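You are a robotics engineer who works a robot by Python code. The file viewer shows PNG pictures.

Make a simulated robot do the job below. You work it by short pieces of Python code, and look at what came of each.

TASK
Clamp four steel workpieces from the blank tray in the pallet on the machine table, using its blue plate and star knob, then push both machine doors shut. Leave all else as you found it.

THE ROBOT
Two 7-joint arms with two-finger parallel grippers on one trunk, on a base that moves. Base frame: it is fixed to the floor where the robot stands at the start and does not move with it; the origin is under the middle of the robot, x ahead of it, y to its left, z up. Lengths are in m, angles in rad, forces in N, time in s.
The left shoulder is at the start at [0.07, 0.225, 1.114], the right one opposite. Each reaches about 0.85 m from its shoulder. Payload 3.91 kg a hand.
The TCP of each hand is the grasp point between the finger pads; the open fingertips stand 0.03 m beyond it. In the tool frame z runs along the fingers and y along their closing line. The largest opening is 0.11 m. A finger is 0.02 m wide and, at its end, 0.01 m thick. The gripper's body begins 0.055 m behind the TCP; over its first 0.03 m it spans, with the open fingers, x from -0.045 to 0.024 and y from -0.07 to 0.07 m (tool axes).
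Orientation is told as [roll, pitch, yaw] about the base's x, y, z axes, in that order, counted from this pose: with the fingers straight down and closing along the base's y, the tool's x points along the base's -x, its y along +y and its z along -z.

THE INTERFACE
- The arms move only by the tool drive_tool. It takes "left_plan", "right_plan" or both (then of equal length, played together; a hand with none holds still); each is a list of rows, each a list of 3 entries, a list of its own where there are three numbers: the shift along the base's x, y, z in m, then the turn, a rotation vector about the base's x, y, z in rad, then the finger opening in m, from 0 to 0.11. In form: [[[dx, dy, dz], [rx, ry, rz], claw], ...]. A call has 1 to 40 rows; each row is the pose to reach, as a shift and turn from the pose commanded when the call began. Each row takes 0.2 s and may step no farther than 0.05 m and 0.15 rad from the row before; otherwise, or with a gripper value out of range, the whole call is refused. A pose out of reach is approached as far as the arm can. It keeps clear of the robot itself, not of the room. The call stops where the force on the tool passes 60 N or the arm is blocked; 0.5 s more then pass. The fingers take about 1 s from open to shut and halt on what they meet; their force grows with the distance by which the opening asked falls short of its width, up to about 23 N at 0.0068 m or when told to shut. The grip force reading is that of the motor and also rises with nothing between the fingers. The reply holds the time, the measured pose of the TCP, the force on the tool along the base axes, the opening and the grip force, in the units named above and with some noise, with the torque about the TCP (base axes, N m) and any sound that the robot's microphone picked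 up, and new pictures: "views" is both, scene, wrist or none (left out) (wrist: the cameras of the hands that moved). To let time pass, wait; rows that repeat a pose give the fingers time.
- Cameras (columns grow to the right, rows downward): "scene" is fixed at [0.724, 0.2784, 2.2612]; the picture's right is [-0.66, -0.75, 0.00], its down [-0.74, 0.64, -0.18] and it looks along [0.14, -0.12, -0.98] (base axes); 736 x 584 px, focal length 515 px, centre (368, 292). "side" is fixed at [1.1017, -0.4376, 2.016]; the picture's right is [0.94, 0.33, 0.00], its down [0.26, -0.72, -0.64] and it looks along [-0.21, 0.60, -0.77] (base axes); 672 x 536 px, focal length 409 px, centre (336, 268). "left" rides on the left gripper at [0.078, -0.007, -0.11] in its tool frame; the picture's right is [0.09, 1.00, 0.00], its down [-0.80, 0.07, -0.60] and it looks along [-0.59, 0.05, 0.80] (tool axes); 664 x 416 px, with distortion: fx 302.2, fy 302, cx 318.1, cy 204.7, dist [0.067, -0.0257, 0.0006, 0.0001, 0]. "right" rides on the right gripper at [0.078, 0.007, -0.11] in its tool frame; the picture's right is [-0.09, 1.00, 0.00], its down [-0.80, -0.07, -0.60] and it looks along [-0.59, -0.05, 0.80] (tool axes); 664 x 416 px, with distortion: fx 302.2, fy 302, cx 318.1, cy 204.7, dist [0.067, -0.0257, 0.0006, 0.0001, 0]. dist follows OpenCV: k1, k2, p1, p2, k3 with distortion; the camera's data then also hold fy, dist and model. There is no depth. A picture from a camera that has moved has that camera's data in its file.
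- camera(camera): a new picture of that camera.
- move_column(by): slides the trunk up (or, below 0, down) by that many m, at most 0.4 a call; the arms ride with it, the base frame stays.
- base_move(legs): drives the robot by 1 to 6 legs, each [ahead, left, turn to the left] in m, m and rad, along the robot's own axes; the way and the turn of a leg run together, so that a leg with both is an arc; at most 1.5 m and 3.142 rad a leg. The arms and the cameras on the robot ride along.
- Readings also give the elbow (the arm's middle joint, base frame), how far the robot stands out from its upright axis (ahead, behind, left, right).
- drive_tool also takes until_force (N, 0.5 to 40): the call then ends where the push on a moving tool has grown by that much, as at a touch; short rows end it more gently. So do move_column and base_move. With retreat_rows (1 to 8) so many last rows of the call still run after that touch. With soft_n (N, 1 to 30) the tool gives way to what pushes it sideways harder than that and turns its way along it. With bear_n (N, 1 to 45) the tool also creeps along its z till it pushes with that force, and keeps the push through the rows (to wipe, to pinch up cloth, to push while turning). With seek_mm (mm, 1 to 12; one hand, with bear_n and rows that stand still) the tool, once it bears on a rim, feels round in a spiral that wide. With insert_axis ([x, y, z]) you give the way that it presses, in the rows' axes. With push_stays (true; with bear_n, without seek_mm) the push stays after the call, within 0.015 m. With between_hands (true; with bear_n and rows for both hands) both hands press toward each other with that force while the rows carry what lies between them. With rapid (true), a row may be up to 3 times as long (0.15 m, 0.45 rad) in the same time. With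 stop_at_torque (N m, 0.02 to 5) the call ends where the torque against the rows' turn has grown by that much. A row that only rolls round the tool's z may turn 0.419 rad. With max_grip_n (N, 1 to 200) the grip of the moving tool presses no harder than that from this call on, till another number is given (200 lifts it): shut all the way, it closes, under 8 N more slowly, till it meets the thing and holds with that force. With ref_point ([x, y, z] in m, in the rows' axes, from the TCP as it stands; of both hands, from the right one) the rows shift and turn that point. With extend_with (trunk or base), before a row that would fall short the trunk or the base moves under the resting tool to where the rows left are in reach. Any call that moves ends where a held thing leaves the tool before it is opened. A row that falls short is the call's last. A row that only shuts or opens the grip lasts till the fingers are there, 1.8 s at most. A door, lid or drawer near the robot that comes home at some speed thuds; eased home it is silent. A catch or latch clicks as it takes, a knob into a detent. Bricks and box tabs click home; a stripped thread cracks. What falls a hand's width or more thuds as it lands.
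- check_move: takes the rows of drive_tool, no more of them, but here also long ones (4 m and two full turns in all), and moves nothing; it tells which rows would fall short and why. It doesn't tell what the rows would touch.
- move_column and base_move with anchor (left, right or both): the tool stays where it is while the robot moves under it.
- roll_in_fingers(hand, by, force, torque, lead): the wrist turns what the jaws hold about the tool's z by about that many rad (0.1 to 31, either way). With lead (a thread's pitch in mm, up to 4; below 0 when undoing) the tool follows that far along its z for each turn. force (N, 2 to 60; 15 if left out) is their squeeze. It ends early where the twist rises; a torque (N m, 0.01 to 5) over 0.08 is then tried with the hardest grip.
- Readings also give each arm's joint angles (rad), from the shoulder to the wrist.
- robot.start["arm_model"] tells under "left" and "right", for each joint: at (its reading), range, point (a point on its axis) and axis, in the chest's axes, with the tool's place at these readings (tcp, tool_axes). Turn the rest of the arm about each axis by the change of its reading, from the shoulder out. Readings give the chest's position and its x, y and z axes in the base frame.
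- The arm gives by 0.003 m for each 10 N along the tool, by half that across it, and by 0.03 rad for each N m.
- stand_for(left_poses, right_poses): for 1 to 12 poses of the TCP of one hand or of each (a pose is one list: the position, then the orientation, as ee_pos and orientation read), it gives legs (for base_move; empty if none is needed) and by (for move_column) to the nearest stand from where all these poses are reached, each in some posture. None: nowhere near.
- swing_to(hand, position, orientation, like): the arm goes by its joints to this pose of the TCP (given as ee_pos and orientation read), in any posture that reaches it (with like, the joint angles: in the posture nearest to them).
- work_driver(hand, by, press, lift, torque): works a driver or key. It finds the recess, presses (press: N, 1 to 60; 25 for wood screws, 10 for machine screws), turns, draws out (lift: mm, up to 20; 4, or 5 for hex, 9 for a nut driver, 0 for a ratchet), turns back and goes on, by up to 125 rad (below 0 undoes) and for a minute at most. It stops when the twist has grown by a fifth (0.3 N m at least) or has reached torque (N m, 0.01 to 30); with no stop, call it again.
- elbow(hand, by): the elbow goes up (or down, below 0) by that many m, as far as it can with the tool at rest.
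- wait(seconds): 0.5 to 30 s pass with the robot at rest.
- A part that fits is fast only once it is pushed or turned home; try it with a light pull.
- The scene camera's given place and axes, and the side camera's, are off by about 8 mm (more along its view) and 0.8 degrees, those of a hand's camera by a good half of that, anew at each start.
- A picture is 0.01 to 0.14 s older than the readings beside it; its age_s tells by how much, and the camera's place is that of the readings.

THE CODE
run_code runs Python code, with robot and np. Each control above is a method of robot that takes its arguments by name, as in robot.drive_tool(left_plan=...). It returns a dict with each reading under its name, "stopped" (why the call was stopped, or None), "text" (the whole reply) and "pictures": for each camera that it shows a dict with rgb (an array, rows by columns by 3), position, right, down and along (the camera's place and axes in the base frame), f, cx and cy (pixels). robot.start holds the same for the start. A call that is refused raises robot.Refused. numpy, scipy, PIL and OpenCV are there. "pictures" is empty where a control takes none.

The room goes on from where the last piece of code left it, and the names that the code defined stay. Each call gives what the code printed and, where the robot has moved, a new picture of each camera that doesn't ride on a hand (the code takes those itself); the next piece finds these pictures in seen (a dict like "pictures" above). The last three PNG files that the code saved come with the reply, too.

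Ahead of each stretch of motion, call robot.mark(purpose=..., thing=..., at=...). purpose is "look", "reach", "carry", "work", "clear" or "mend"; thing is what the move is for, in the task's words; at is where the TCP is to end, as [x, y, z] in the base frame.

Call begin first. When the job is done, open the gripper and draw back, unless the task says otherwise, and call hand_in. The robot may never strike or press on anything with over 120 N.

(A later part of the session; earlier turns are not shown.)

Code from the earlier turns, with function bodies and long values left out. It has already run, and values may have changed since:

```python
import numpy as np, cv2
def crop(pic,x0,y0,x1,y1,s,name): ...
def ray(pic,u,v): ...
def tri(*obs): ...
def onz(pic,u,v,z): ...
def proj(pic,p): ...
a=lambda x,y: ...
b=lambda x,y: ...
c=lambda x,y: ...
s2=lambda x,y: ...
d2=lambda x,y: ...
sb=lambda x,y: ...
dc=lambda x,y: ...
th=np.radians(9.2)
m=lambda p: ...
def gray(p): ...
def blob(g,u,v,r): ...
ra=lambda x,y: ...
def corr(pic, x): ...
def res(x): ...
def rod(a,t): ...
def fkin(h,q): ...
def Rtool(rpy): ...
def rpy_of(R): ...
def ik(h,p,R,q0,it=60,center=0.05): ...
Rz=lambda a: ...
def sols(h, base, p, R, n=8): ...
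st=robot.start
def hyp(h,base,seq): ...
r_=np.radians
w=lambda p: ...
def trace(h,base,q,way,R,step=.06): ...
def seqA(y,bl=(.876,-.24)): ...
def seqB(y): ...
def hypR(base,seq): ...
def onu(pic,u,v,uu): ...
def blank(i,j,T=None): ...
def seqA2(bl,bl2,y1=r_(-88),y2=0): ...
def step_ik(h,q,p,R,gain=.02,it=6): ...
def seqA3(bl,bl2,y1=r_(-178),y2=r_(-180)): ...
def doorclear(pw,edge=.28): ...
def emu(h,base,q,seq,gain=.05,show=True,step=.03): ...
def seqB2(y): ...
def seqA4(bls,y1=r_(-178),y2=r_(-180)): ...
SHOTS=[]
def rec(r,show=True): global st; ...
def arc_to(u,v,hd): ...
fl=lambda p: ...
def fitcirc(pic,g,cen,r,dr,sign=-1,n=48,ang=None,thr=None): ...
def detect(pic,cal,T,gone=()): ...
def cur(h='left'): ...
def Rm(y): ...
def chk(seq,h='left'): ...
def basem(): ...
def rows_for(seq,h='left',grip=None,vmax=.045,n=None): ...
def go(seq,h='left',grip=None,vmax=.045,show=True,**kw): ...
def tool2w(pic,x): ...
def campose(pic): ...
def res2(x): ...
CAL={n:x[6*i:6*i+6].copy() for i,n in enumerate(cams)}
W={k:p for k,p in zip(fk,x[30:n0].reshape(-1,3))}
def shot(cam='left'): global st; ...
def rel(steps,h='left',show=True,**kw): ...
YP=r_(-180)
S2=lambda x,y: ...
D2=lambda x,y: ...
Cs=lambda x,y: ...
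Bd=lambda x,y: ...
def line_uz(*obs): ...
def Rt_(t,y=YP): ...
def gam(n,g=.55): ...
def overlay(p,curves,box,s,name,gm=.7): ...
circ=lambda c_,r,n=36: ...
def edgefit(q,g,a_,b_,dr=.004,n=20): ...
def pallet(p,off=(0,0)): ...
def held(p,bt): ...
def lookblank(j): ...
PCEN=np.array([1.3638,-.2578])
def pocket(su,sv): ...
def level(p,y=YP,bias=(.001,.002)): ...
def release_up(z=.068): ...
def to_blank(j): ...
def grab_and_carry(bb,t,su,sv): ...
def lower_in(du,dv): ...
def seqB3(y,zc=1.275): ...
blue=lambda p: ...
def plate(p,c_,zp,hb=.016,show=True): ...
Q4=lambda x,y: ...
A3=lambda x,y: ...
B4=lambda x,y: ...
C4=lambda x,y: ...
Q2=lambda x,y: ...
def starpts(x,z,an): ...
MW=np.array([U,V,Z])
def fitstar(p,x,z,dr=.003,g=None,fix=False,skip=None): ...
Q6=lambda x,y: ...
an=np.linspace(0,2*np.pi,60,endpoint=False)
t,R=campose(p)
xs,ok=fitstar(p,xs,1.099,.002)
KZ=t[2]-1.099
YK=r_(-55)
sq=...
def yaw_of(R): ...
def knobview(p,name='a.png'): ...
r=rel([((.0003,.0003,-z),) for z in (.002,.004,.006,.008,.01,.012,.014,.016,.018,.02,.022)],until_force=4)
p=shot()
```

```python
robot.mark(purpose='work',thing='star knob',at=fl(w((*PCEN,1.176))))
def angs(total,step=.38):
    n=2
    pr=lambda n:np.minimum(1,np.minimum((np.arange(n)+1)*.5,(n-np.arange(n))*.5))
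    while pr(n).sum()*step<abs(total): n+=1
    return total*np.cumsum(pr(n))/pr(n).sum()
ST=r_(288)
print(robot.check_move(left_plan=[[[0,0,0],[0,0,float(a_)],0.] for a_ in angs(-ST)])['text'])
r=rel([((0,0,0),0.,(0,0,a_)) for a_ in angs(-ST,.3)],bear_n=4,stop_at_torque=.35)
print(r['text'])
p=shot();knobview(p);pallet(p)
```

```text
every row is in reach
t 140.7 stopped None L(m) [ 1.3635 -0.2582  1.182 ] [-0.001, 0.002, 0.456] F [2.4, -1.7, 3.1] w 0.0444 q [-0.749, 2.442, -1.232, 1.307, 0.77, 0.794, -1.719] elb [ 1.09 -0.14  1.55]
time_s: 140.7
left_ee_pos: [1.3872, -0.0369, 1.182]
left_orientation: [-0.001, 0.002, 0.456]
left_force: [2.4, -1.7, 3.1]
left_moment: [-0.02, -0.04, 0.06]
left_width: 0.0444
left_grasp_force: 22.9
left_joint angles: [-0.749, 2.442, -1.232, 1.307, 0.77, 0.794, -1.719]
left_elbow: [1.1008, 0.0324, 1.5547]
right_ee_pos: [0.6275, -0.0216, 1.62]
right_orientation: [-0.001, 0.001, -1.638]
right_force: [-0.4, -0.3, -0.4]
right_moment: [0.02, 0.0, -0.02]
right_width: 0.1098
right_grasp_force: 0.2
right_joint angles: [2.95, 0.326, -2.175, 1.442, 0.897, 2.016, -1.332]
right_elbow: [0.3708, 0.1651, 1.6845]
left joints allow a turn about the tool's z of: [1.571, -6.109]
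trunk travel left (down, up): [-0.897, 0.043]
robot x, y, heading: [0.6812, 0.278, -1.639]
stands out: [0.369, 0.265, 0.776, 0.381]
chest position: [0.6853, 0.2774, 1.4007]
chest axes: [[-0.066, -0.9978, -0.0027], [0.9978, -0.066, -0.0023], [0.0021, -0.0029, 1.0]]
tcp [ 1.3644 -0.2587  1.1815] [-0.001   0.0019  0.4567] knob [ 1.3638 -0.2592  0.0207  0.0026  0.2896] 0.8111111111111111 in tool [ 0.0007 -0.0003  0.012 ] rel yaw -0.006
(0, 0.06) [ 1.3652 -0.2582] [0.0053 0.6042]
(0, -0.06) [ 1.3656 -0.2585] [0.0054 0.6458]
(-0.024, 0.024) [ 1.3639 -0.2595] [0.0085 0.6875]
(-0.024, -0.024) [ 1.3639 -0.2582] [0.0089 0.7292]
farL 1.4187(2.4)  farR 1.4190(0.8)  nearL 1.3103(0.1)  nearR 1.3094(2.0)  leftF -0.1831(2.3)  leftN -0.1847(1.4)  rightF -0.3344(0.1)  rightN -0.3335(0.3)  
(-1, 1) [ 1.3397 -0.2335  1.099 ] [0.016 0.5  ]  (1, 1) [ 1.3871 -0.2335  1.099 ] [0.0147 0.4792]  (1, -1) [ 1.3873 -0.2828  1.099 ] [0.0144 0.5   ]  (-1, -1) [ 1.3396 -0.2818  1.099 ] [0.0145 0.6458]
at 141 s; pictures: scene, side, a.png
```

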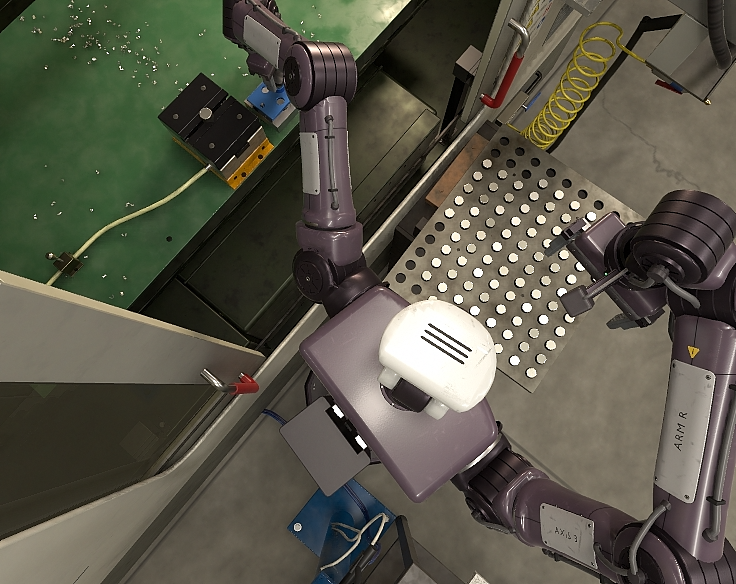

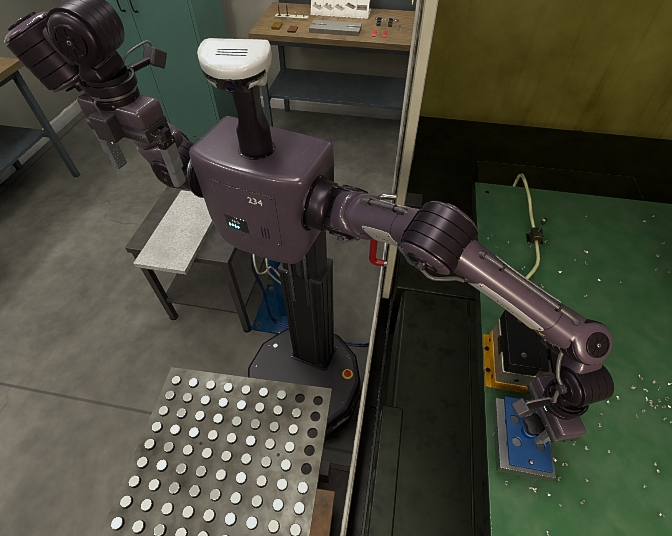

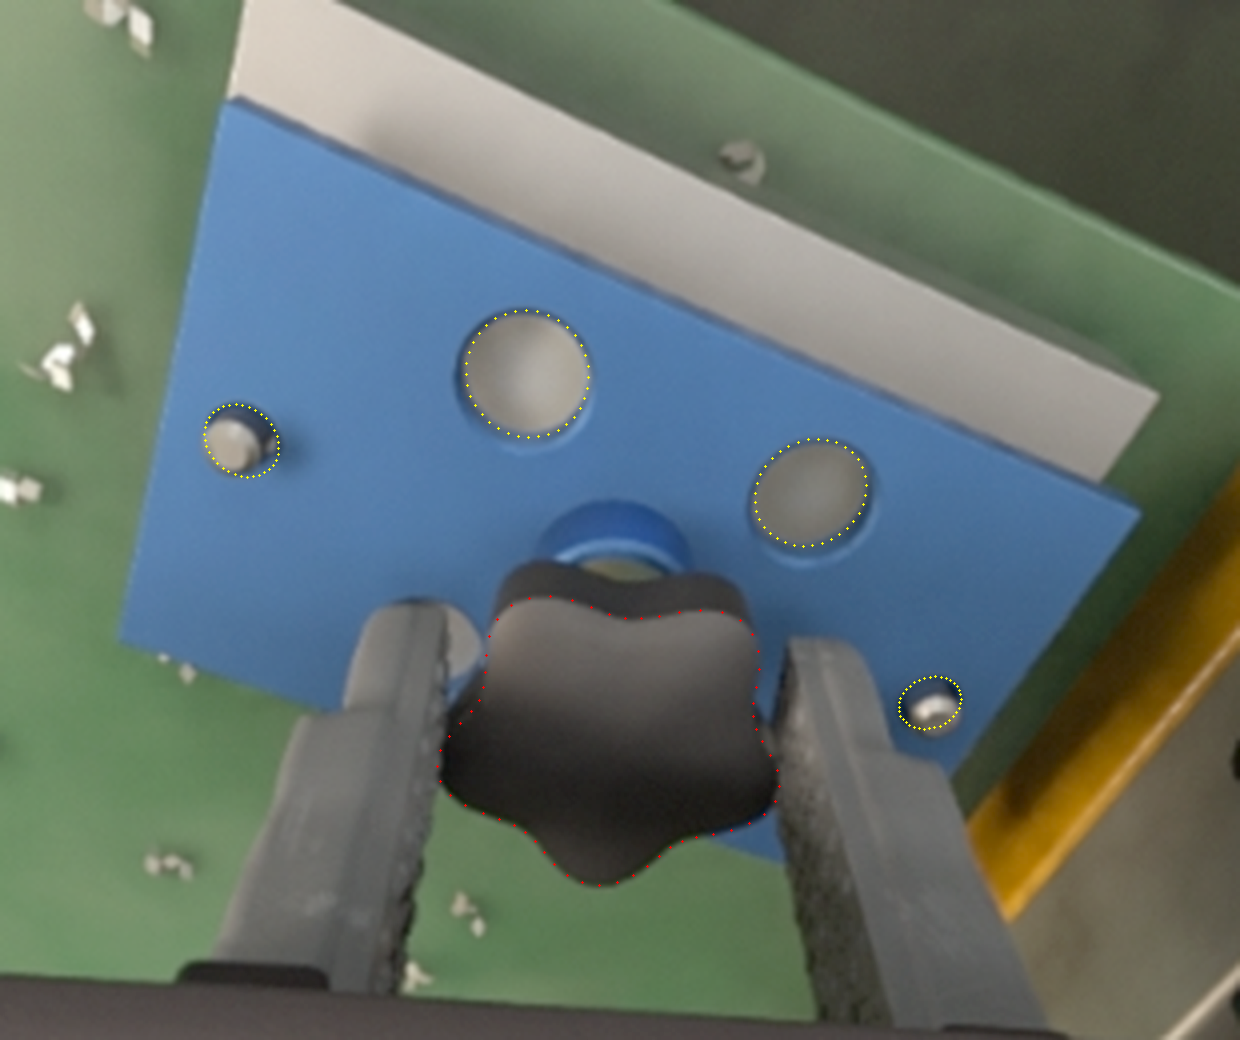

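```python
def knobrel(p):
    t,R=campose(p);z=t[2]-KZ;xs,ok=fitstar(p,[*m(t)[:2],.0209,.0026,yaw_of(R)],z,.0025)
    return xs[:2]-m(t)[:2],xs[4]-yaw_of(R),ok,xs[2]
def back():
    r=rel([((0,0,0),.057)]+[((0,0,0),.057,(0,0,a_)) for a_ in angs(ST,.4)])
    p=shot();k=knobrel(p);print('  knob rel',k);return r,k
def fwd(k,tq=.35):
    d=np.clip(k[0],-.002,.002)*.7
    r=rel([((*d,0),0.)],show=False);print('  grip',r['left_width'],r['left_force'],r['left_moment'])
    r=rel([((0,0,0),0.,(0,0,a_)) for a_ in angs(-ST,.33)],bear_n=3,stop_at_torque=tq);p=shot();print('  M',r['left_moment'],r.get('heard'),'camz',campose(p)[0][2].round(4),knobrel(p));return r
r,k=back()
assert abs(k[1])<.08 and k[2]>.6 and np.abs(k[0]).max()<.003
r=fwd(k);knobview(SHOTS[-1])
```

```text
t 145.5 stopped None L(m) [ 1.3629 -0.2581  1.1812] [0.003, 0.004, -0.796] F [-0.2, 0.3, -0.3] w 0.0567 q [0.033, 2.03, -0.691, 1.216, -1.107, 0.648, 2.04] elb [ 1.19 -0.02  1.52]
  knob rel (array([0.0003, 0.0002]), np.float64(-0.010088423643440536), 0.8666666666666667, np.float64(0.02098084822100217))
  grip 0.0436 [-0.5, -1.5, -0.4] [0.02, 0.13, 0.02]
t 150.7 stopped None L(m) [ 1.3634 -0.2573  1.1789] [0.0, 0.003, 0.458] F [-1.2, -0.2, 1.5] w 0.0436 q [-0.679, 2.424, -1.187, 1.328, 0.623, 0.831, -1.817] elb [ 1.1  -0.13  1.57]
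  M [-0.07, 0.05, 0.05] None camz 1.1783 (array([0.0003, 0.0001]), np.float64(-0.00830199662123876), 0.8888888888888888, np.float64(0.020922762745103567))
tcp [ 1.3642 -0.2584  1.1783] [0.0004 0.0056 0.459 ] knob [ 1.3645 -0.2584  0.0209  0.0026  0.2906] 0.8777777777777778 in tool [-0.0004 -0.      0.012 ] rel yaw -0.008
(0, 0.06) [ 1.3651 -0.2575] [0.0056 0.6042]
(0, -0.06) [ 1.3648 -0.258 ] [0.0054 0.6875]
(-0.024, 0.024) [ 1.3638 -0.2588] [0.009 0.75 ]
(-0.024, -0.024) [ 1.3632 -0.2579] [0.0089 0.8333]
at 151 s; pictures: scene, side, a.png
```

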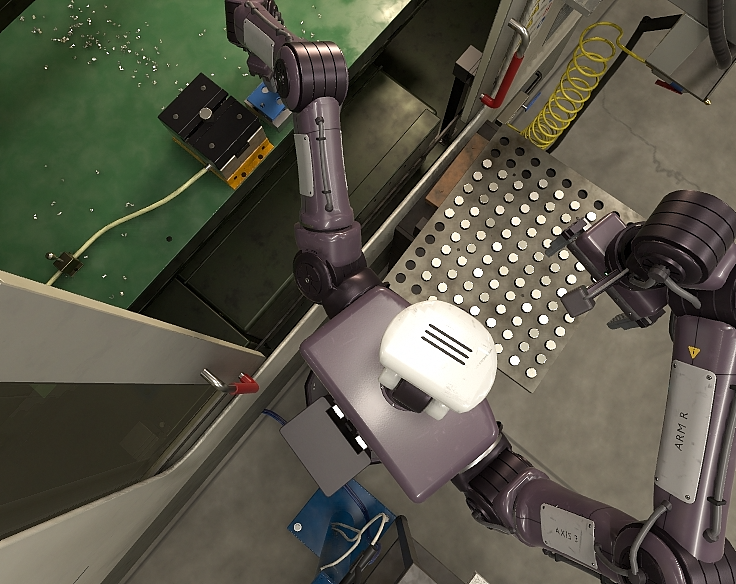

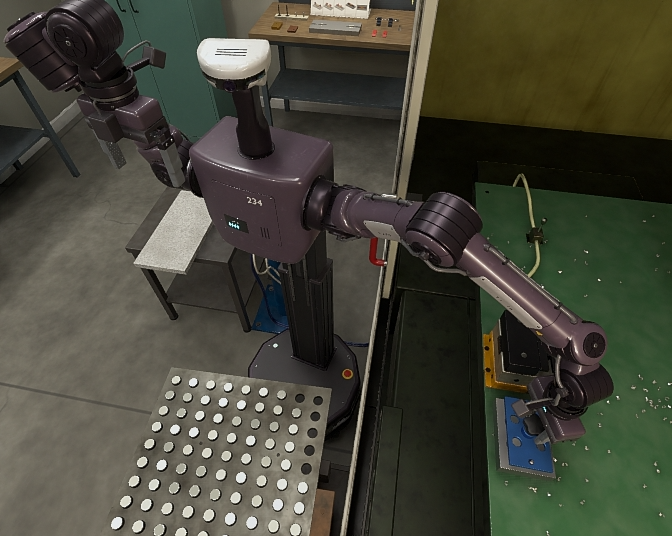

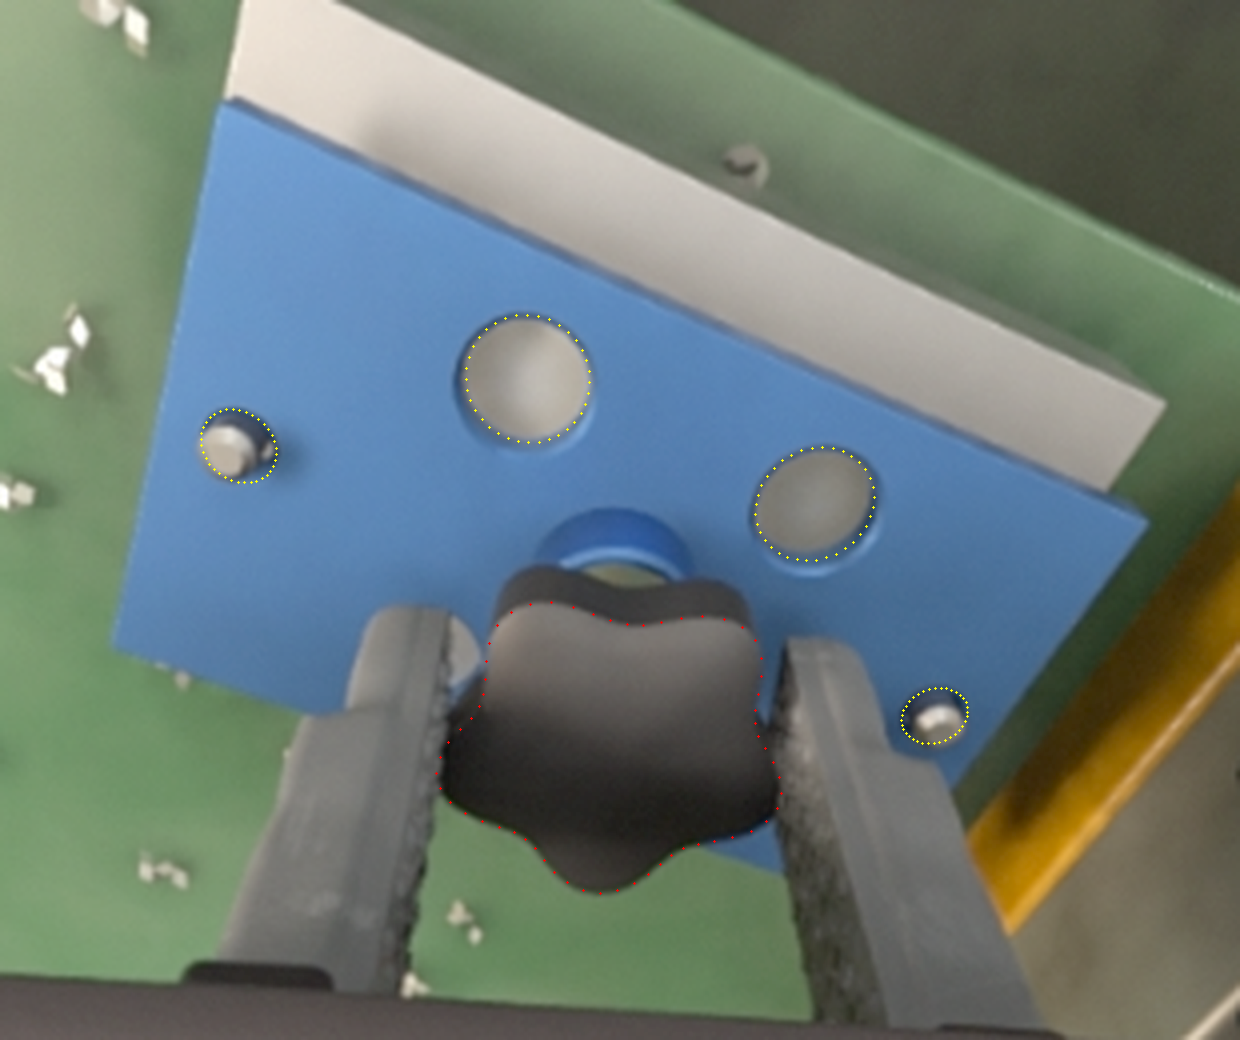

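```python
for n_ in range(3):
    r,k=back()
    assert abs(k[1])<.08 and k[2]>.6 and np.abs(k[0]).max()<.003
    r=fwd(k)
    if r['stopped'] or r['left_width']<.0425 or abs(r['left_moment'][2])>.2: break
knobview(SHOTS[-1]);print(r['text'])
```

```text
t 154.5 stopped None L(m) [ 1.3651 -0.2571  1.1784] [-0.003, 0.0, -0.796] F [-0.5, -0.1, 0.8] w 0.057 q [0.101, 1.976, -0.674, 1.187, -1.189, 0.581, 1.981] elb [ 1.19 -0.02  1.51]
  knob rel (array([ 0.0003, -0.0018]), np.float64(-0.014571516938870488), 0.8444444444444444, np.float64(0.02138704521423428))
  grip 0.0448 [1.2, 0.0, 1.2] [-0.01, -0.01, -0.02]
t 159.6 stopped None L(m) [ 1.3639 -0.2593  1.1747] [0.0, -0.001, 0.459] F [3.5, 1.0, 0.0] w 0.0448 q [-0.628, 2.419, -1.15, 1.354, 0.501, 0.841, -1.899] elb [ 1.1  -0.13  1.57]
  M [-0.11, -0.02, 0.05] None camz 1.1754 (array([0.0007, 0.0004]), np.float64(-0.008281699104376428), 0.8444444444444444, np.float64(0.021213794780128543))
t 163.4 stopped None L(m) [ 1.3637 -0.2605  1.1752] [0.0, 0.006, -0.797] F [0.4, -0.1, -0.3] w 0.056 q [0.106, 1.95, -0.642, 1.162, -1.232, 0.552, 1.955] elb [ 1.2  -0.02  1.5 ]
  knob rel (array([ 0.001 , -0.0007]), np.float64(-0.01611965357110301), 0.8666666666666667, np.float64(0.02145009223324914))
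  grip 0.0447 [-1.4, 2.1, 1.2] [-0.03, -0.01, 0.0]
t 168.3 stopped None L(m) [ 1.365  -0.257   1.1739] [0.004, 0.0, 0.457] F [0.8, 2.5, 1.7] w 0.0447 q [-0.609, 2.405, -1.131, 1.349, 0.443, 0.857, -1.939] elb [ 1.1  -0.12  1.57]
  M [-0.07, -0.08, 0.04] None camz 1.1731 (array([0.0006, 0.0005]), np.float64(-0.0157946607280392), 0.8, np.float64(0.021354531718832604))
t 172.2 stopped None L(m) [ 1.3651 -0.2604  1.1745] [0.001, 0.004, -0.795] F [-0.9, 0.5, -0.3] w 0.0575 q [0.117, 1.932, -0.634, 1.15, -1.251, 0.531, 1.941] elb [ 1.2  -0.02  1.5 ]
  knob rel (array([ 0.001 , -0.0005]), np.float64(-0.027729366581544235), 0.8555555555555555, np.float64(0.021615950419136266))
  grip 0.0439 [-2.9, -0.1, 0.7] [-0.03, -0.06, 0.0]
t 177.6 stopped stopped in row 17 (left hand): the torque grew by the amount asked; the commanded pose is now the measured one L(m) [ 1.3626 -0.2569  1.1719] [0.006, 0.002, 0.478] F [-2.4, 1.0, 0.3] w 0.0439 q [-0.597, 2.393, -1.119, 1.349, 0.412, 0.862, -1.939] elb [ 1.1  -0.12  1.57]
  M [-0.09, 0.02, -0.22] None camz 1.172 (array([0.0016, 0.0006]), np.float64(0.06647158441983808), 0.5555555555555556, np.float64(0.02199394273150895))
tcp [ 1.3636 -0.2571  1.172 ] [0.0048 0.003  0.4772] knob [ 1.3635 -0.2566  0.0214  0.0026  0.1847] 0.45555555555555555 in tool [-0.0001  0.0004  0.012 ] rel yaw -0.132
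(0, 0.06) [ 1.3644 -0.2568] [0.005  0.6042]
(0, -0.06) [ 1.3647 -0.2572] [0.0054 0.625 ]
(-0.024, 0.024) [ 1.3631 -0.2577] [0.0086 0.625 ]
(-0.024, -0.024) [ 1.3631 -0.2572] [0.009  0.8542]
time_s: 177.6
left_ee_pos: [1.3861, -0.0357, 1.1719]
left_orientation: [0.006, 0.002, 0.478]
left_force: [-2.4, 1.0, 0.3]
left_moment: [-0.09, 0.02, -0.22]
left_width: 0.0439
left_grasp_force: 22.6
left_joint angles: [-0.597, 2.393, -1.119, 1.349, 0.412, 0.862, -1.939]
left_elbow: [1.1071, 0.0595, 1.569]
right_ee_pos: [0.626, -0.0217, 1.6202]
right_orientation: [-0.001, 0.001, -1.638]
right_force: [-0.2, -0.2, 1.0]
right_moment: [0.01, -0.01, 0.02]
right_width: 0.1098
right_grasp_force: 0.1
right_joint angles: [2.948, 0.321, -2.176, 1.438, 0.899, 2.014, -1.332]
right_elbow: [0.371, 0.1654, 1.686]
left joints allow a turn about the tool's z of: [1.571, -6.109]
trunk travel left (down, up): [-0.897, 0.043]
robot x, y, heading: [0.6811, 0.2779, -1.639]
stands out: [0.369, 0.265, 0.778, 0.381]
chest position: [0.6843, 0.2776, 1.402]
chest axes: [[-0.0666, -0.9978, -0.0024], [0.9978, -0.0666, -0.0016], [0.0014, -0.0025, 1.0]]
stopped in row 17 (left hand): the torque grew by the amount asked; the commanded pose is now the measured one
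at 178 s; pictures: scene, side, a.png
```

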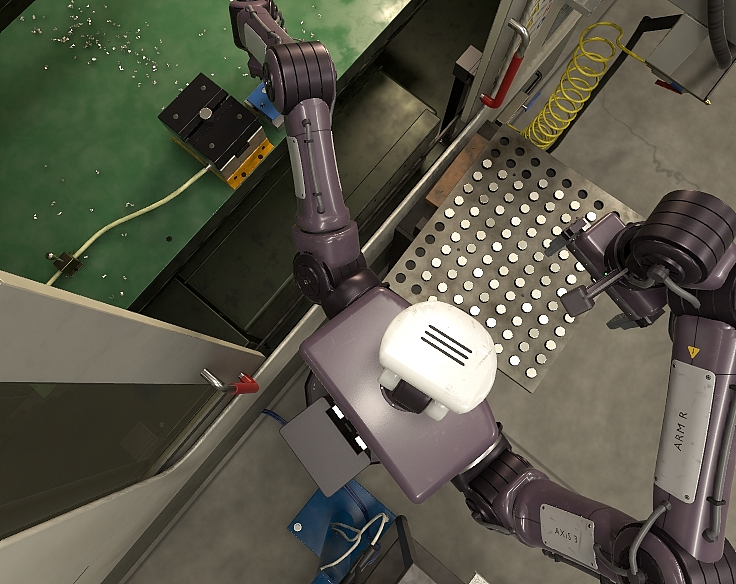

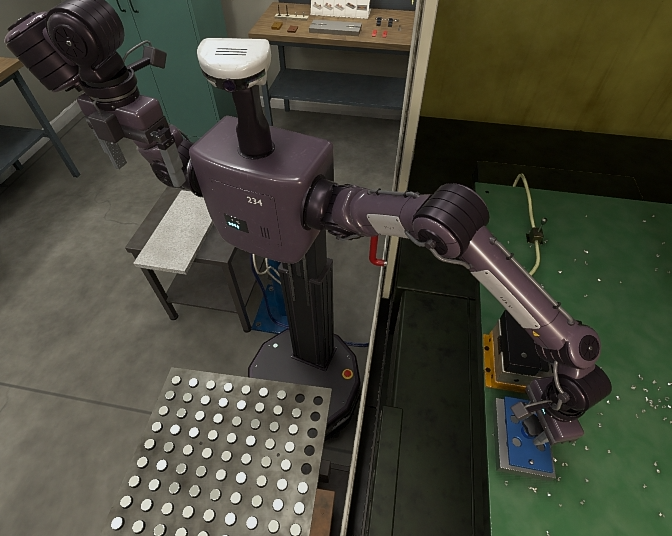

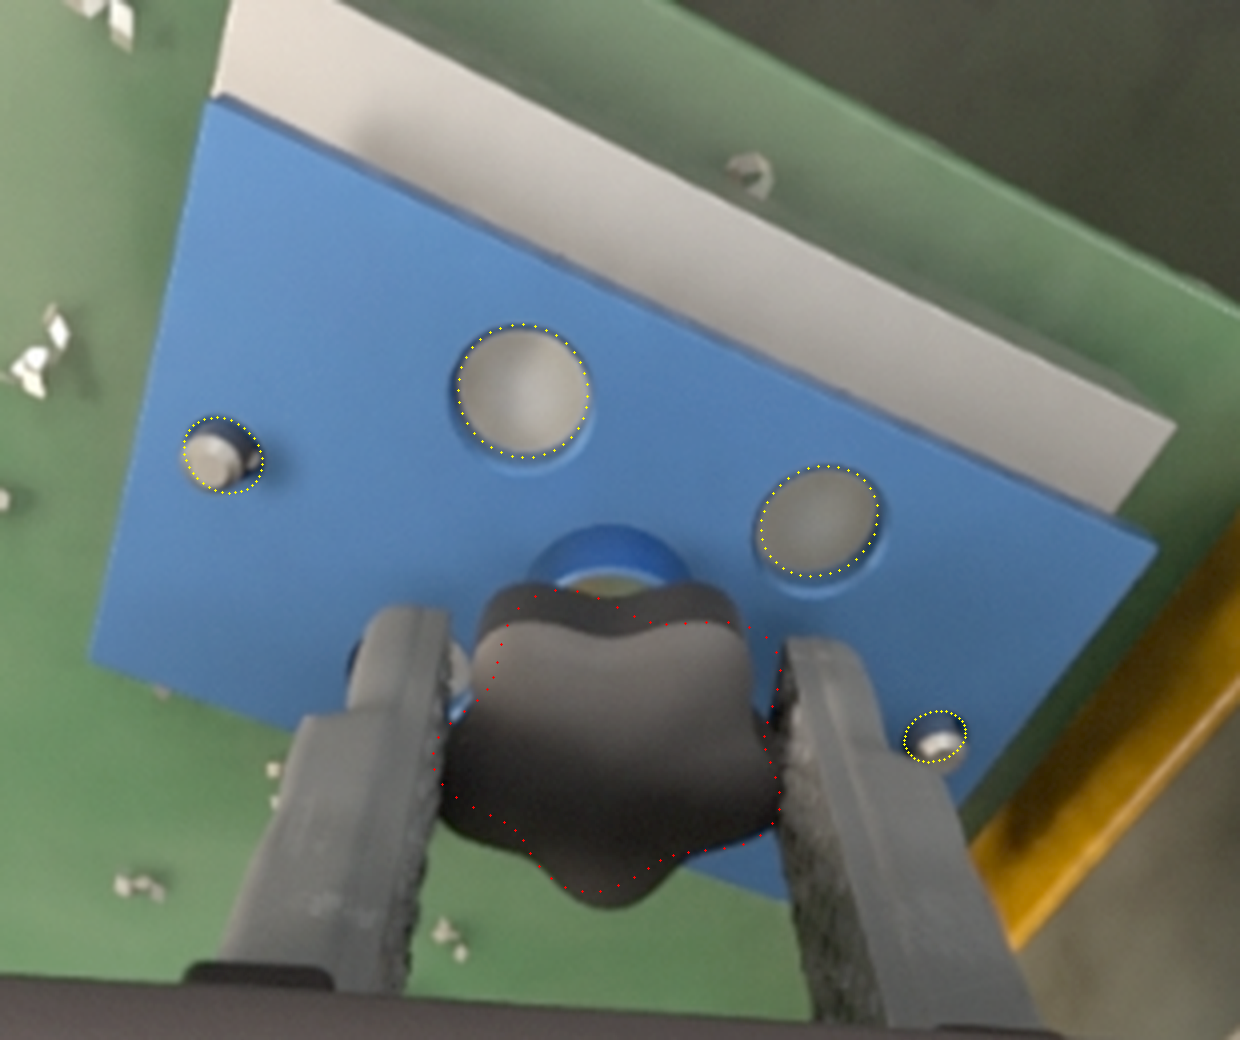

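```python
def knobw(p,y0):
    best=None
    for dy in (-.25,-.12,0,.1):
        xs,ok=fitstar(p,[*PCEN,.0209,.0026,y0+dy],1.1645,.0018)
        if best is None or ok>best[1]: best=(xs,ok)
    return best
xs,ok=knobw(SHOTS[-1],.4);print(xs,ok,yaw_of(campose(SHOTS[-1])[1]))
r=rel([((0,0,0),0.,(0,0,-.03*k)) for k in range(1,8)],stop_at_torque=1.6)
p=shot();x2,ok=knobw(p,xs[4]);print(r['left_moment'],r.get('heard'),x2,ok,yaw_of(campose(p)[1]))
overlay(p,[(starpts(x2,1.1645,an)@MW,(255,0,0))],np.array((170,0,480,260)),4,'a.png',.7)
```

```text
[ 1.3634 -0.2578  0.0208  0.0026  0.3997] 0.8111111111111111 0.3165975037702078
t 180.0 stopped None L(m) [ 1.3642 -0.2561  1.1716] [0.007, -0.001, 0.295] F [0.0, 2.0, 1.7] w 0.0437 q [-0.634, 2.403, -1.133, 1.342, 0.478, 0.85, -2.075] elb [ 1.1  -0.13  1.57]
[-0.04, -0.05, 0.52] None [ 1.365  -0.258   0.0209  0.0026  0.2891] 0.8666666666666667 0.13473803008325047
at 180 s; pictures: scene, side, a.png
```

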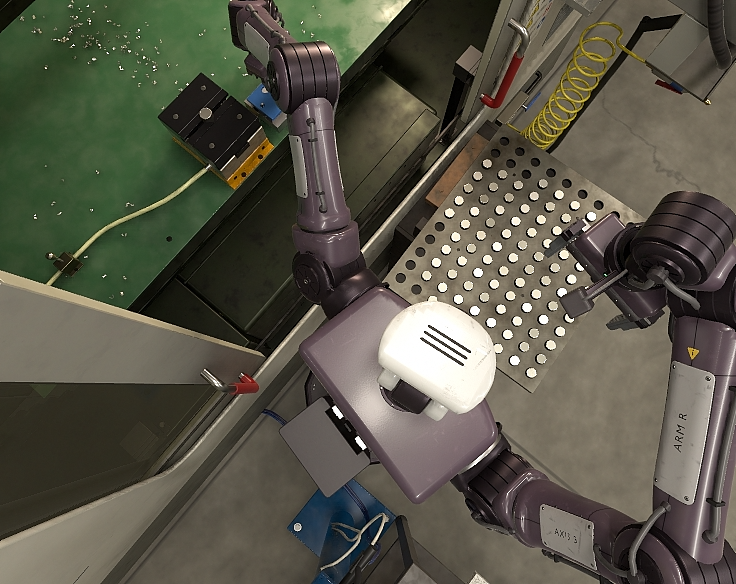

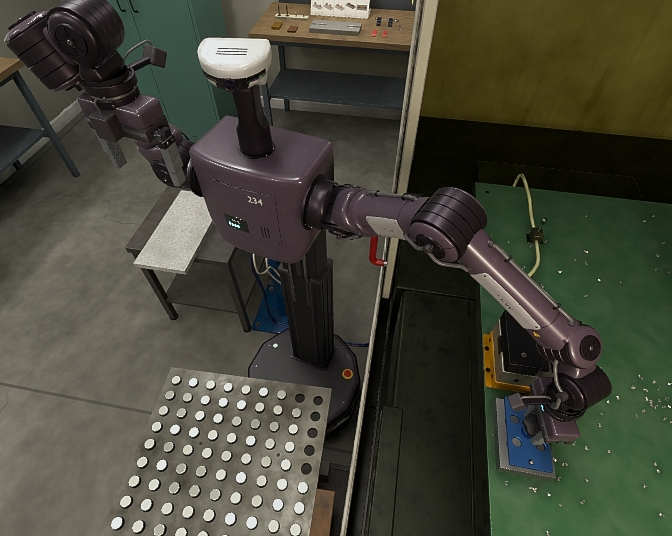

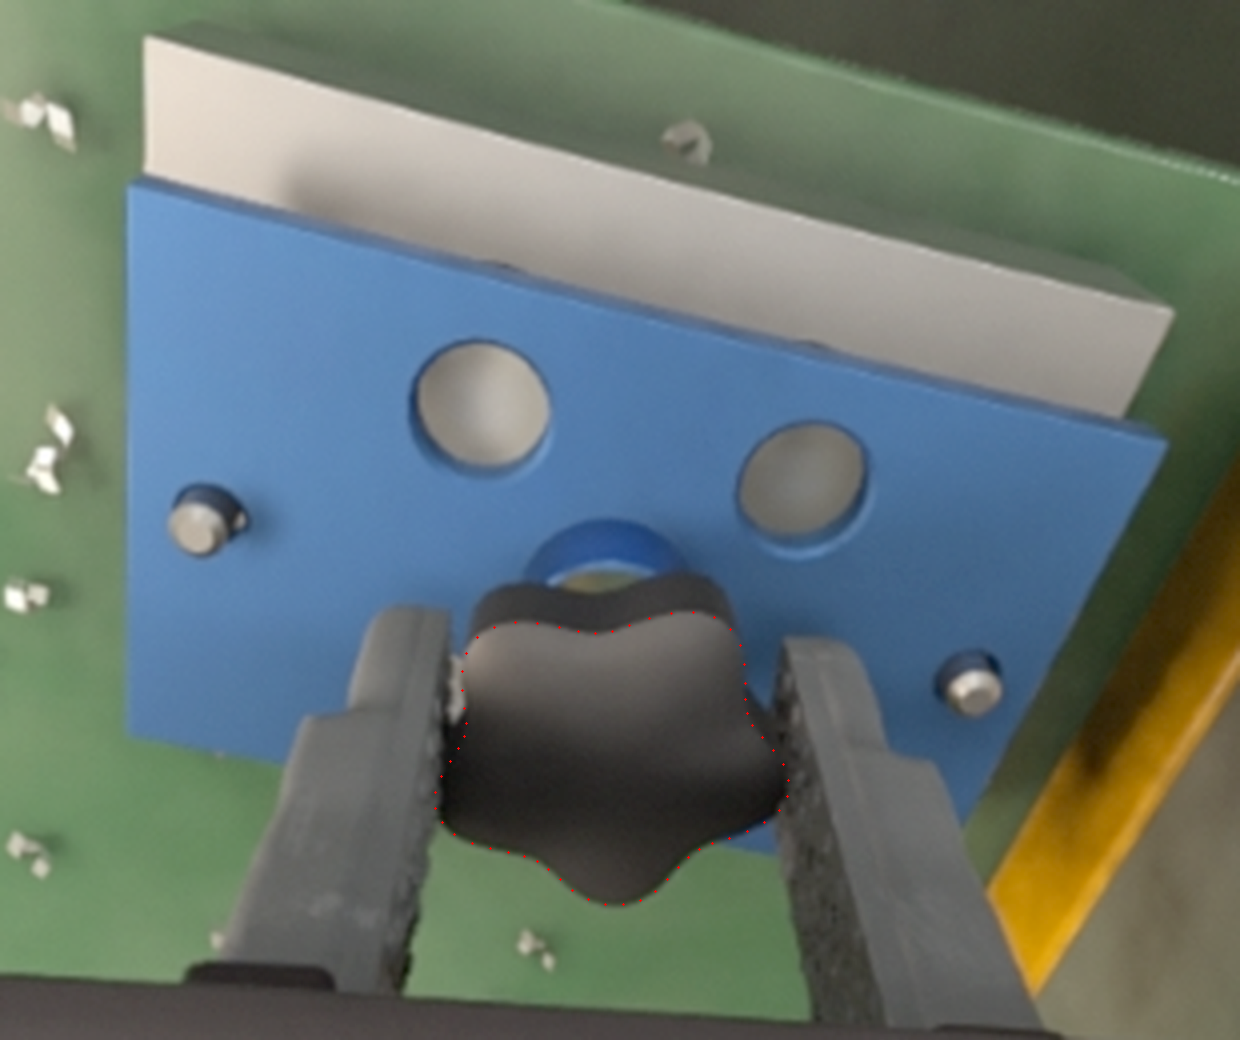

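```python
for n_ in range(2):
    r=rel([((0,0,0),0.,(0,0,-.04*k)) for k in range(1,7)],stop_at_torque=1.5)
    p=shot();x2,ok=knobw(p,x2[4]);print(r['left_moment'],r['left_grasp_force'],r.get('heard'),x2,ok,yaw_of(campose(p)[1]))
    if r['stopped']: break
overlay(p,[(starpts(x2,1.1645,an)@MW,(255,0,0))],np.array((170,0,480,260)),4,'a.png',.7)
```

```text
t 181.5 stopped None L(m) [ 1.3645 -0.256   1.1713] [0.006, -0.005, 0.06] F [1.7, 3.1, 2.1] w 0.0436 q [-0.679, 2.421, -1.161, 1.34, 0.564, 0.822, -2.251] elb [ 1.1  -0.13  1.56]
[0.01, 0.0, 0.67] 21.7 None [ 1.3634 -0.2583  0.0207  0.0026  0.274 ] 0.8888888888888888 -0.10088661716242547
t 183.0 stopped None L(m) [ 1.3675 -0.2615  1.1716] [0.004, -0.009, -0.187] F [7.8, -1.1, 1.5] w 0.0441 q [-0.723, 2.428, -1.187, 1.323, 0.653, 0.798, -2.438] elb [ 1.09 -0.14  1.56]
[-0.16, -0.01, 0.39] 22.5 None [ 1.3618 -0.2588  0.0208  0.0026  0.2661] 0.8888888888888888 -0.3489853689669304
at 183 s; pictures: scene, side, a.png
```

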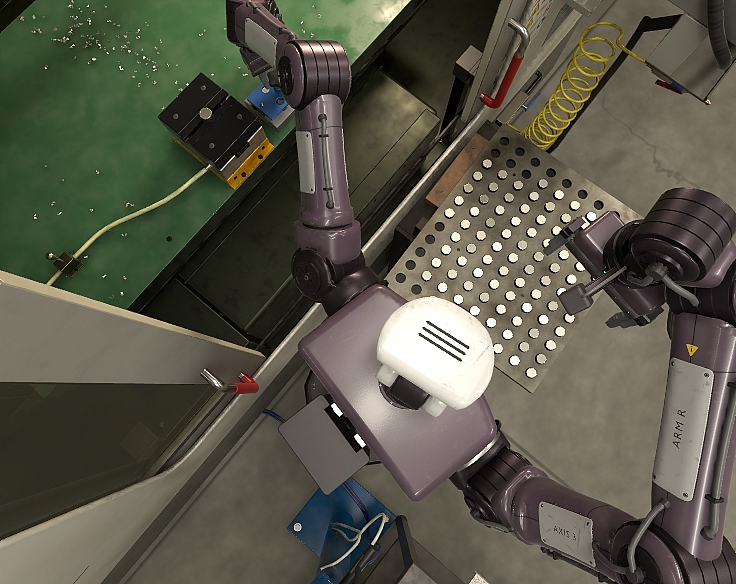

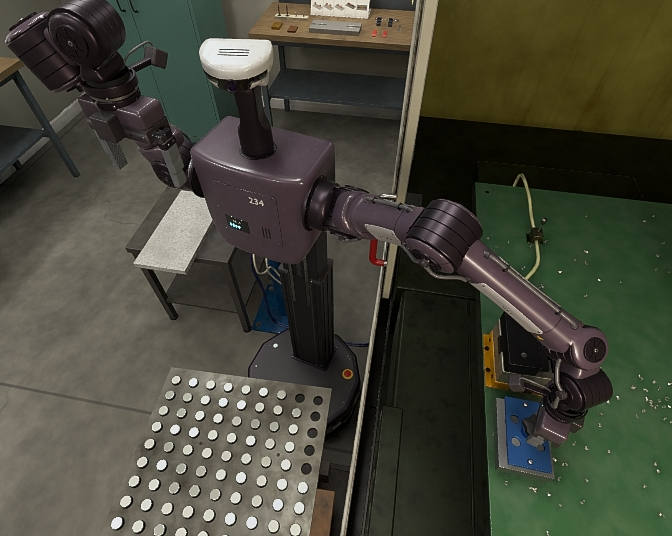

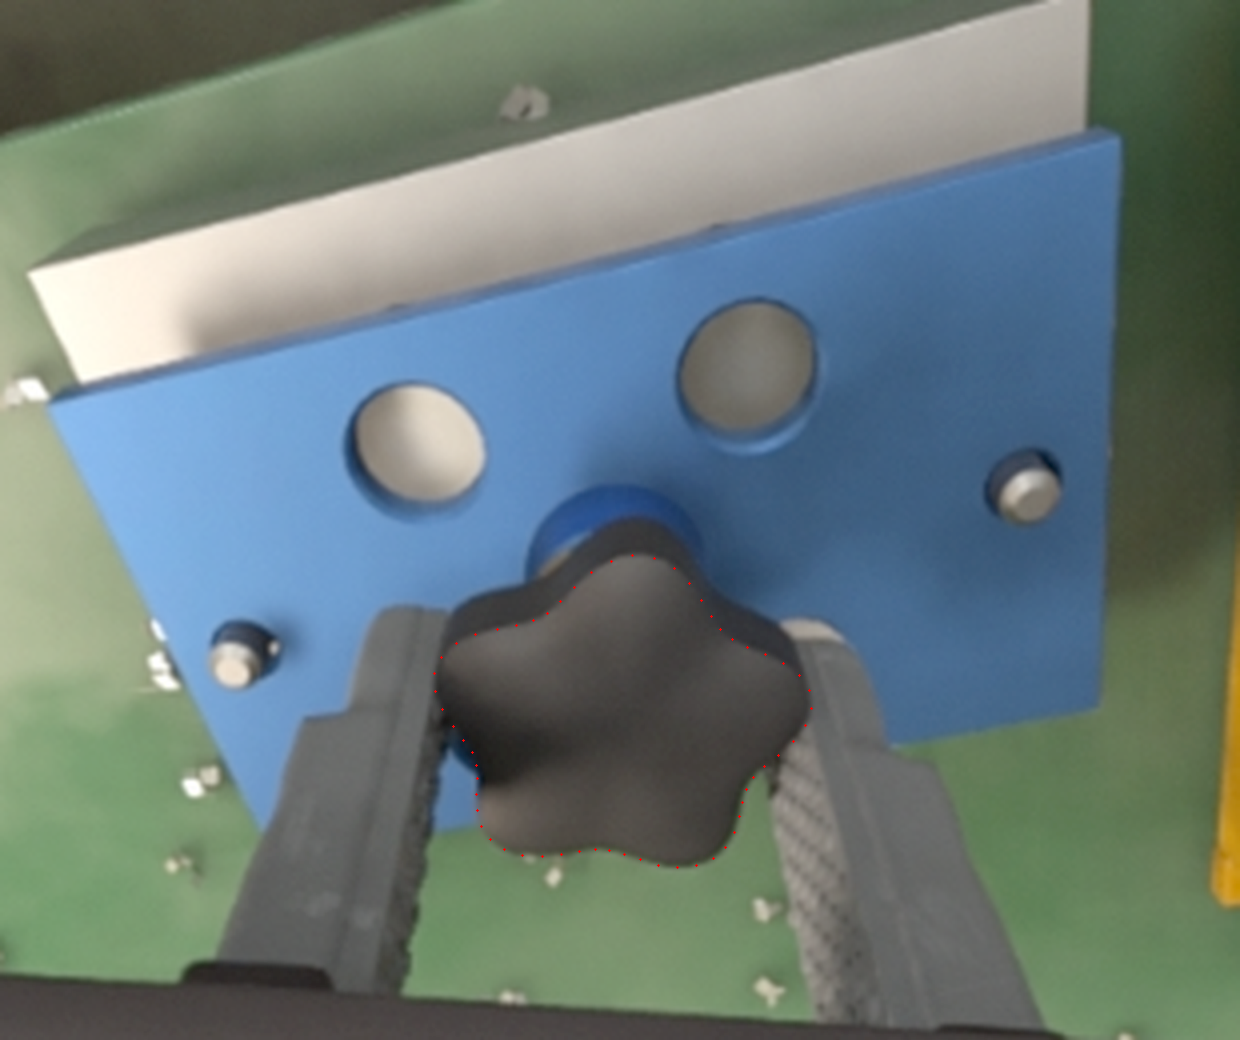

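```python
robot.mark(purpose='clear',thing='star knob',at=fl(cur()[0]+[0,0,.07]))
rel([((0,0,0),.06)]+[((0,0,z),) for z in (.01,.035,.06,.07)])
p=shot();PV5=p;x2,ok=knobw(p,x2[4]);print(x2,ok);crop(p,170,0,480,240,4,'a.png')
Lq,Rq=corr(SHOTS[6],CAL['left']),corr(SHOTS[7],CAL['right'])
for k,v in {'R foot':(S2(965,193),(Lq,526,110),(Rq,609,97)),'R redtop':(S2(1036,112),(Lq,591,199)),'R bend':(S2(990,208),(Lq,496,128),(Rq,589,107))}.items():
    pp,e=tri(*v);print(k,m(pp),np.round(e,3))
for k in('handleL top','handleL bot','handleL redtop','doorLbottom'): print(k,m(W[k]))
crop(SHOTS[6],440,40,664,290,4,'b.png')
qL1=np.array(st['left_joint angles']);qR1=np.array(st['right_joint angles'])
def Rd(t,roll,yaw=0): return Rz(r_(yaw))@Rt_(t,r_(roll))
bD=(.33,-.18,0,1.402)
for roll in (0,180):
    print('right',roll)
    print(emu('right',bD,qR1,[((.78,-.5,1.35),Rd(30,roll/2)),((.87,-.75,1.13),Rd(60,roll)),((.965,-.75,1.08),Rd(60,roll)),((.965,-.5,1.08),Rd(60,roll)),((.965,-.26,1.08),Rd(60,roll)),((.86,-.32,1.13),Rd(60,roll))])[:4])
for y1,roll in ((-103,0),(-3,0),(77,180)):
    print('left',y1,roll)
    o_=emu('left',basem(),qL1,[((1.2,-.26,1.24),r_((y1-20)/2)),((1.04,-.26,1.17),Rz(r_(-103))@Rd(35,y1+103))])
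    print(o_[:4],emu('left',bD,o_[-1],[((.87,.39,1.13),Rd(60,roll)),((.965,.39,1.08),Rd(60,roll)),((.965,.14,1.08),Rd(60,roll)),((.965,-.1,1.08),Rd(60,roll)),((.86,-.04,1.13),Rd(60,roll))])[:4])
```

```text
t 186.2 stopped None L(m) [ 1.3645 -0.2591  1.2419] [0.009, -0.001, -0.202] F [-1.2, 0.6, 0.3] w 0.0597 q [-0.593, 2.503, -1.274, 1.314, 0.705, 0.939, -2.417] elb [ 1.08 -0.12  1.59]
[ 1.363  -0.2576  0.0209  0.0026  0.2675] 0.9333333333333333
R foot [ 1.0089 -0.669   0.925 ] [0.001 0.002 0.001]
R redtop [ 0.9668 -0.6765  1.1342] [0.003 0.003]
R bend [ 0.9724 -0.6873  0.9039] [0.001 0.003 0.003]
handleL top [1.0213 0.3434 1.2119]
handleL bot [1.0203 0.34   0.9073]
handleL redtop [0.9676 0.3399 1.1386]
doorLbottom [1.0329 0.2771 0.7849]
right 0
[ 0.78 -0.5   1.35] [ 2.07  0.6  -2.57  0.49  1.47  2.01 -2.03] err 0.235 sv 0.054 elbow [ 0.63 -0.57  1.51] j5 [ 0.89 -0.66  1.54]
[ 0.87 -0.75  1.13] [ 1.04  1.02 -2.57  0.03  1.33  0.61 -3.  ] err 0.158 sv 0.023 elbow [ 0.53 -0.66  1.3 ] j5 [ 0.66 -0.9   1.24]
[ 0.965 -0.75   1.08 ] [ 1.03  0.86 -2.57  0.03  1.07  0.5  -3.  ] err 0.162 sv 0.022 elbow [ 0.56 -0.63  1.28] j5 [ 0.72 -0.85  1.2 ]
[ 0.965 -0.5    1.08 ] [ 1.09  0.56 -2.57  0.03  1.01  0.61 -3.  ] err 0.240 sv 0.024 elbow [ 0.62 -0.56  1.27] j5 [ 0.84 -0.71  1.16]
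[ 0.965 -0.26   1.08 ] [ 1.18 -0.17 -2.57  0.03 -0.06  0.26 -3.  ] err 0.287 sv 0.012 elbow [ 0.66 -0.35  1.27] j5 [ 0.93 -0.3   1.17]
[ 0.86 -0.32  1.13] [ 2.08  0.25 -2.57  2.1  -0.74 -0.98 -3.  ] err 0.008 sv 0.052 elbow [ 0.66 -0.47  1.53] j5 [ 0.69 -0.3   1.3 ]
(-0.0, 0.296, 0.012, 0.477)
right 180
[ 0.78 -0.5   1.35] [ 2.33  0.55 -2.57  0.91  1.47  2.01 -3.  ] err 0.264 sv 0.066 elbow [ 0.6  -0.55  1.57] j5 [ 0.88 -0.56  1.6 ]
[ 0.87 -0.75  1.13] [ 1.53  0.29 -2.57  0.03  1.47  2.01 -3.  ] err 0.761 sv 0.033 elbow [ 0.69 -0.48  1.38] j5 [ 0.96 -0.57  1.38]
[ 0.965 -0.75   1.08 ] [ 1.51  0.27 -2.57  0.03  1.47  2.01 -3.  ] err 0.761 sv 0.033 elbow [ 0.69 -0.48  1.37] j5 [ 0.96 -0.56  1.36]
[ 0.965 -0.5    1.08 ] [ 1.9  -0.16 -2.57  0.59  1.47  2.01 -3.  ] err 0.665 sv 0.059 elbow [ 0.68 -0.35  1.48] j5 [ 0.94 -0.23  1.44]
[ 0.965 -0.26   1.08 ] [ 2.22 -0.4  -2.57  0.93  1.47  2.01 -3.  ] err 0.554 sv 0.067 elbow [ 0.62 -0.28  1.55] j5 [ 0.83 -0.1   1.49]
[ 0.86 -0.32  1.13] [ 2.47 -0.4  -2.57  1.23  1.47  2.01 -3.  ] err 0.519 sv 0.069 elbow [ 0.58 -0.28  1.61] j5 [ 0.78 -0.1   1.51]
(-0.01, 0.761, 0.033, 0.419)
left -103 0
[ 1.2  -0.26  1.24] [-0.54  2.57 -1.06  1.48  0.65  1.02 -3.  ] err 0.091 sv 0.112 elbow [ 1.07 -0.12  1.61] j5 [ 1.28 -0.24  1.45]
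[ 1.04 -0.26  1.17] [-1.02  2.57 -1.02  1.23  1.47  0.44 -3.  ] err 0.244 sv 0.083 elbow [ 1.05 -0.2   1.52] j5 [ 1.28 -0.3   1.39]
[0.87 0.39 1.13] [-1.15  2.57 -0.88  1.06  1.09 -0.12 -3.  ] err 0.140 sv 0.089 elbow [0.62 0.22 1.49] j5 [0.71 0.46 1.37]
[0.965 0.39  1.08 ] [-1.15  2.57 -0.61  1.04  0.8  -0.02 -3.  ] err 0.152 sv 0.089 elbow [0.63 0.22 1.49] j5 [0.76 0.42 1.34]
[0.965 0.14  1.08 ] [-1.15  2.57 -0.29  1.24  0.82 -0.   -3.  ] err 0.248 sv 0.102 elbow [0.63 0.21 1.49] j5 [0.78 0.34 1.28]
[ 0.965 -0.1    1.08 ] [-1.15  2.57  0.8   2.16 -0.86 -1.01 -3.  ] err 0.175 sv 0.043 elbow [0.64 0.19 1.5 ] j5 [ 0.69 -0.03  1.33]
[ 0.86 -0.04  1.13] [-1.15  2.57  0.85  2.25 -1.06 -1.04 -3.  ] err 0.061 sv 0.036 elbow [0.64 0.19 1.5 ] j5 [ 0.66 -0.04  1.34]
(-0.0, 0.244, 0.083, 0.248) (-0.0, 0.267, 0.036, 0.193)
left -3 0
[ 1.2  -0.26  1.24] [-0.    2.55 -0.72  1.89 -0.6   0.74 -2.79] err 0.000 sv 0.131 elbow [ 1.09 -0.01  1.65] j5 [ 1.16 -0.23  1.49]
[ 1.04 -0.26  1.17] [ 0.54  2.32 -1.08  2.48 -0.29 -0.12 -2.59] err 0.000 sv 0.086 elbow [1.17 0.08 1.57] j5 [ 1.08 -0.12  1.39]
[0.87 0.39 1.13] [-1.15  2.57 -0.88  1.06  1.09 -0.12 -3.  ] err 0.140 sv 0.089 elbow [0.62 0.22 1.49] j5 [0.72 0.46 1.37]
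[0.965 0.39  1.08 ] [-1.15  2.57 -0.61  1.04  0.8  -0.02 -3.  ] err 0.152 sv 0.089 elbow [0.63 0.22 1.49] j5 [0.76 0.42 1.34]
[0.965 0.14  1.08 ] [-1.15  2.57 -0.29  1.24  0.82 -0.   -3.  ] err 0.248 sv 0.102 elbow [0.63 0.21 1.49] j5 [0.78 0.34 1.28]
[ 0.965 -0.1    1.08 ] [-1.15  2.57  0.8   2.16 -0.86 -1.01 -3.  ] err 0.175 sv 0.043 elbow [0.64 0.19 1.5 ] j5 [ 0.69 -0.03  1.33]
[ 0.86 -0.04  1.13] [-1.15  2.57  0.85  2.25 -1.06 -1.04 -3.  ] err 0.061 sv 0.036 elbow [0.64 0.19 1.5 ] j5 [ 0.66 -0.04  1.34]
(-0.0, 0.0, 0.086, 0.209) (-0.0, 0.267, 0.036, 0.193)
left 77 180
[ 1.2  -0.26  1.24] [ 0.02  2.53 -0.71  1.88 -0.65  0.73 -2.12] err 0.000 sv 0.128 elbow [ 1.1  -0.    1.64] j5 [ 1.16 -0.23  1.49]
[ 1.04 -0.26  1.17] [ 0.72  2.26 -1.16  2.47 -0.42 -0.13 -1.23] err 0.000 sv 0.085 elbow [1.19 0.1  1.54] j5 [ 1.08 -0.12  1.39]
[0.87 0.39 1.13] [ 0.72  1.64 -1.27  1.57  0.03  0.07 -1.55] err 0.000 sv 0.123 elbow [0.4  0.34 1.41] j5 [0.64 0.38 1.26]
[0.965 0.39  1.08 ] [ 0.82  1.25 -1.22  1.13 -0.11  0.12 -1.69] err 0.000 sv 0.104 elbow [0.48 0.32 1.33] j5 [0.74 0.38 1.21]
[0.965 0.14  1.08 ] [ 0.79  1.12 -1.24  1.67 -0.06 -0.54 -1.68] err 0.000 sv 0.114 elbow [0.51 0.31 1.3 ] j5 [0.74 0.18 1.2 ]
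[ 0.965 -0.1    1.08 ] [ 0.88  0.58 -1.38  1.62  0.11 -1.02 -1.82] err 0.000 sv 0.083 elbow [0.6  0.19 1.24] j5 [ 0.76 -0.04  1.18]
[ 0.86 -0.04  1.13] [ 0.83  0.96 -1.4   2.13  0.18 -1.15 -1.83] err 0.000 sv 0.036 elbow [0.54 0.28 1.28] j5 [0.66 0.03 1.22]
(-0.0, 0.0, 0.085, 0.199) (0.12, 0.0, 0.036, 0.278)
at 186 s; pictures: scene, side, a.png, b.png
```

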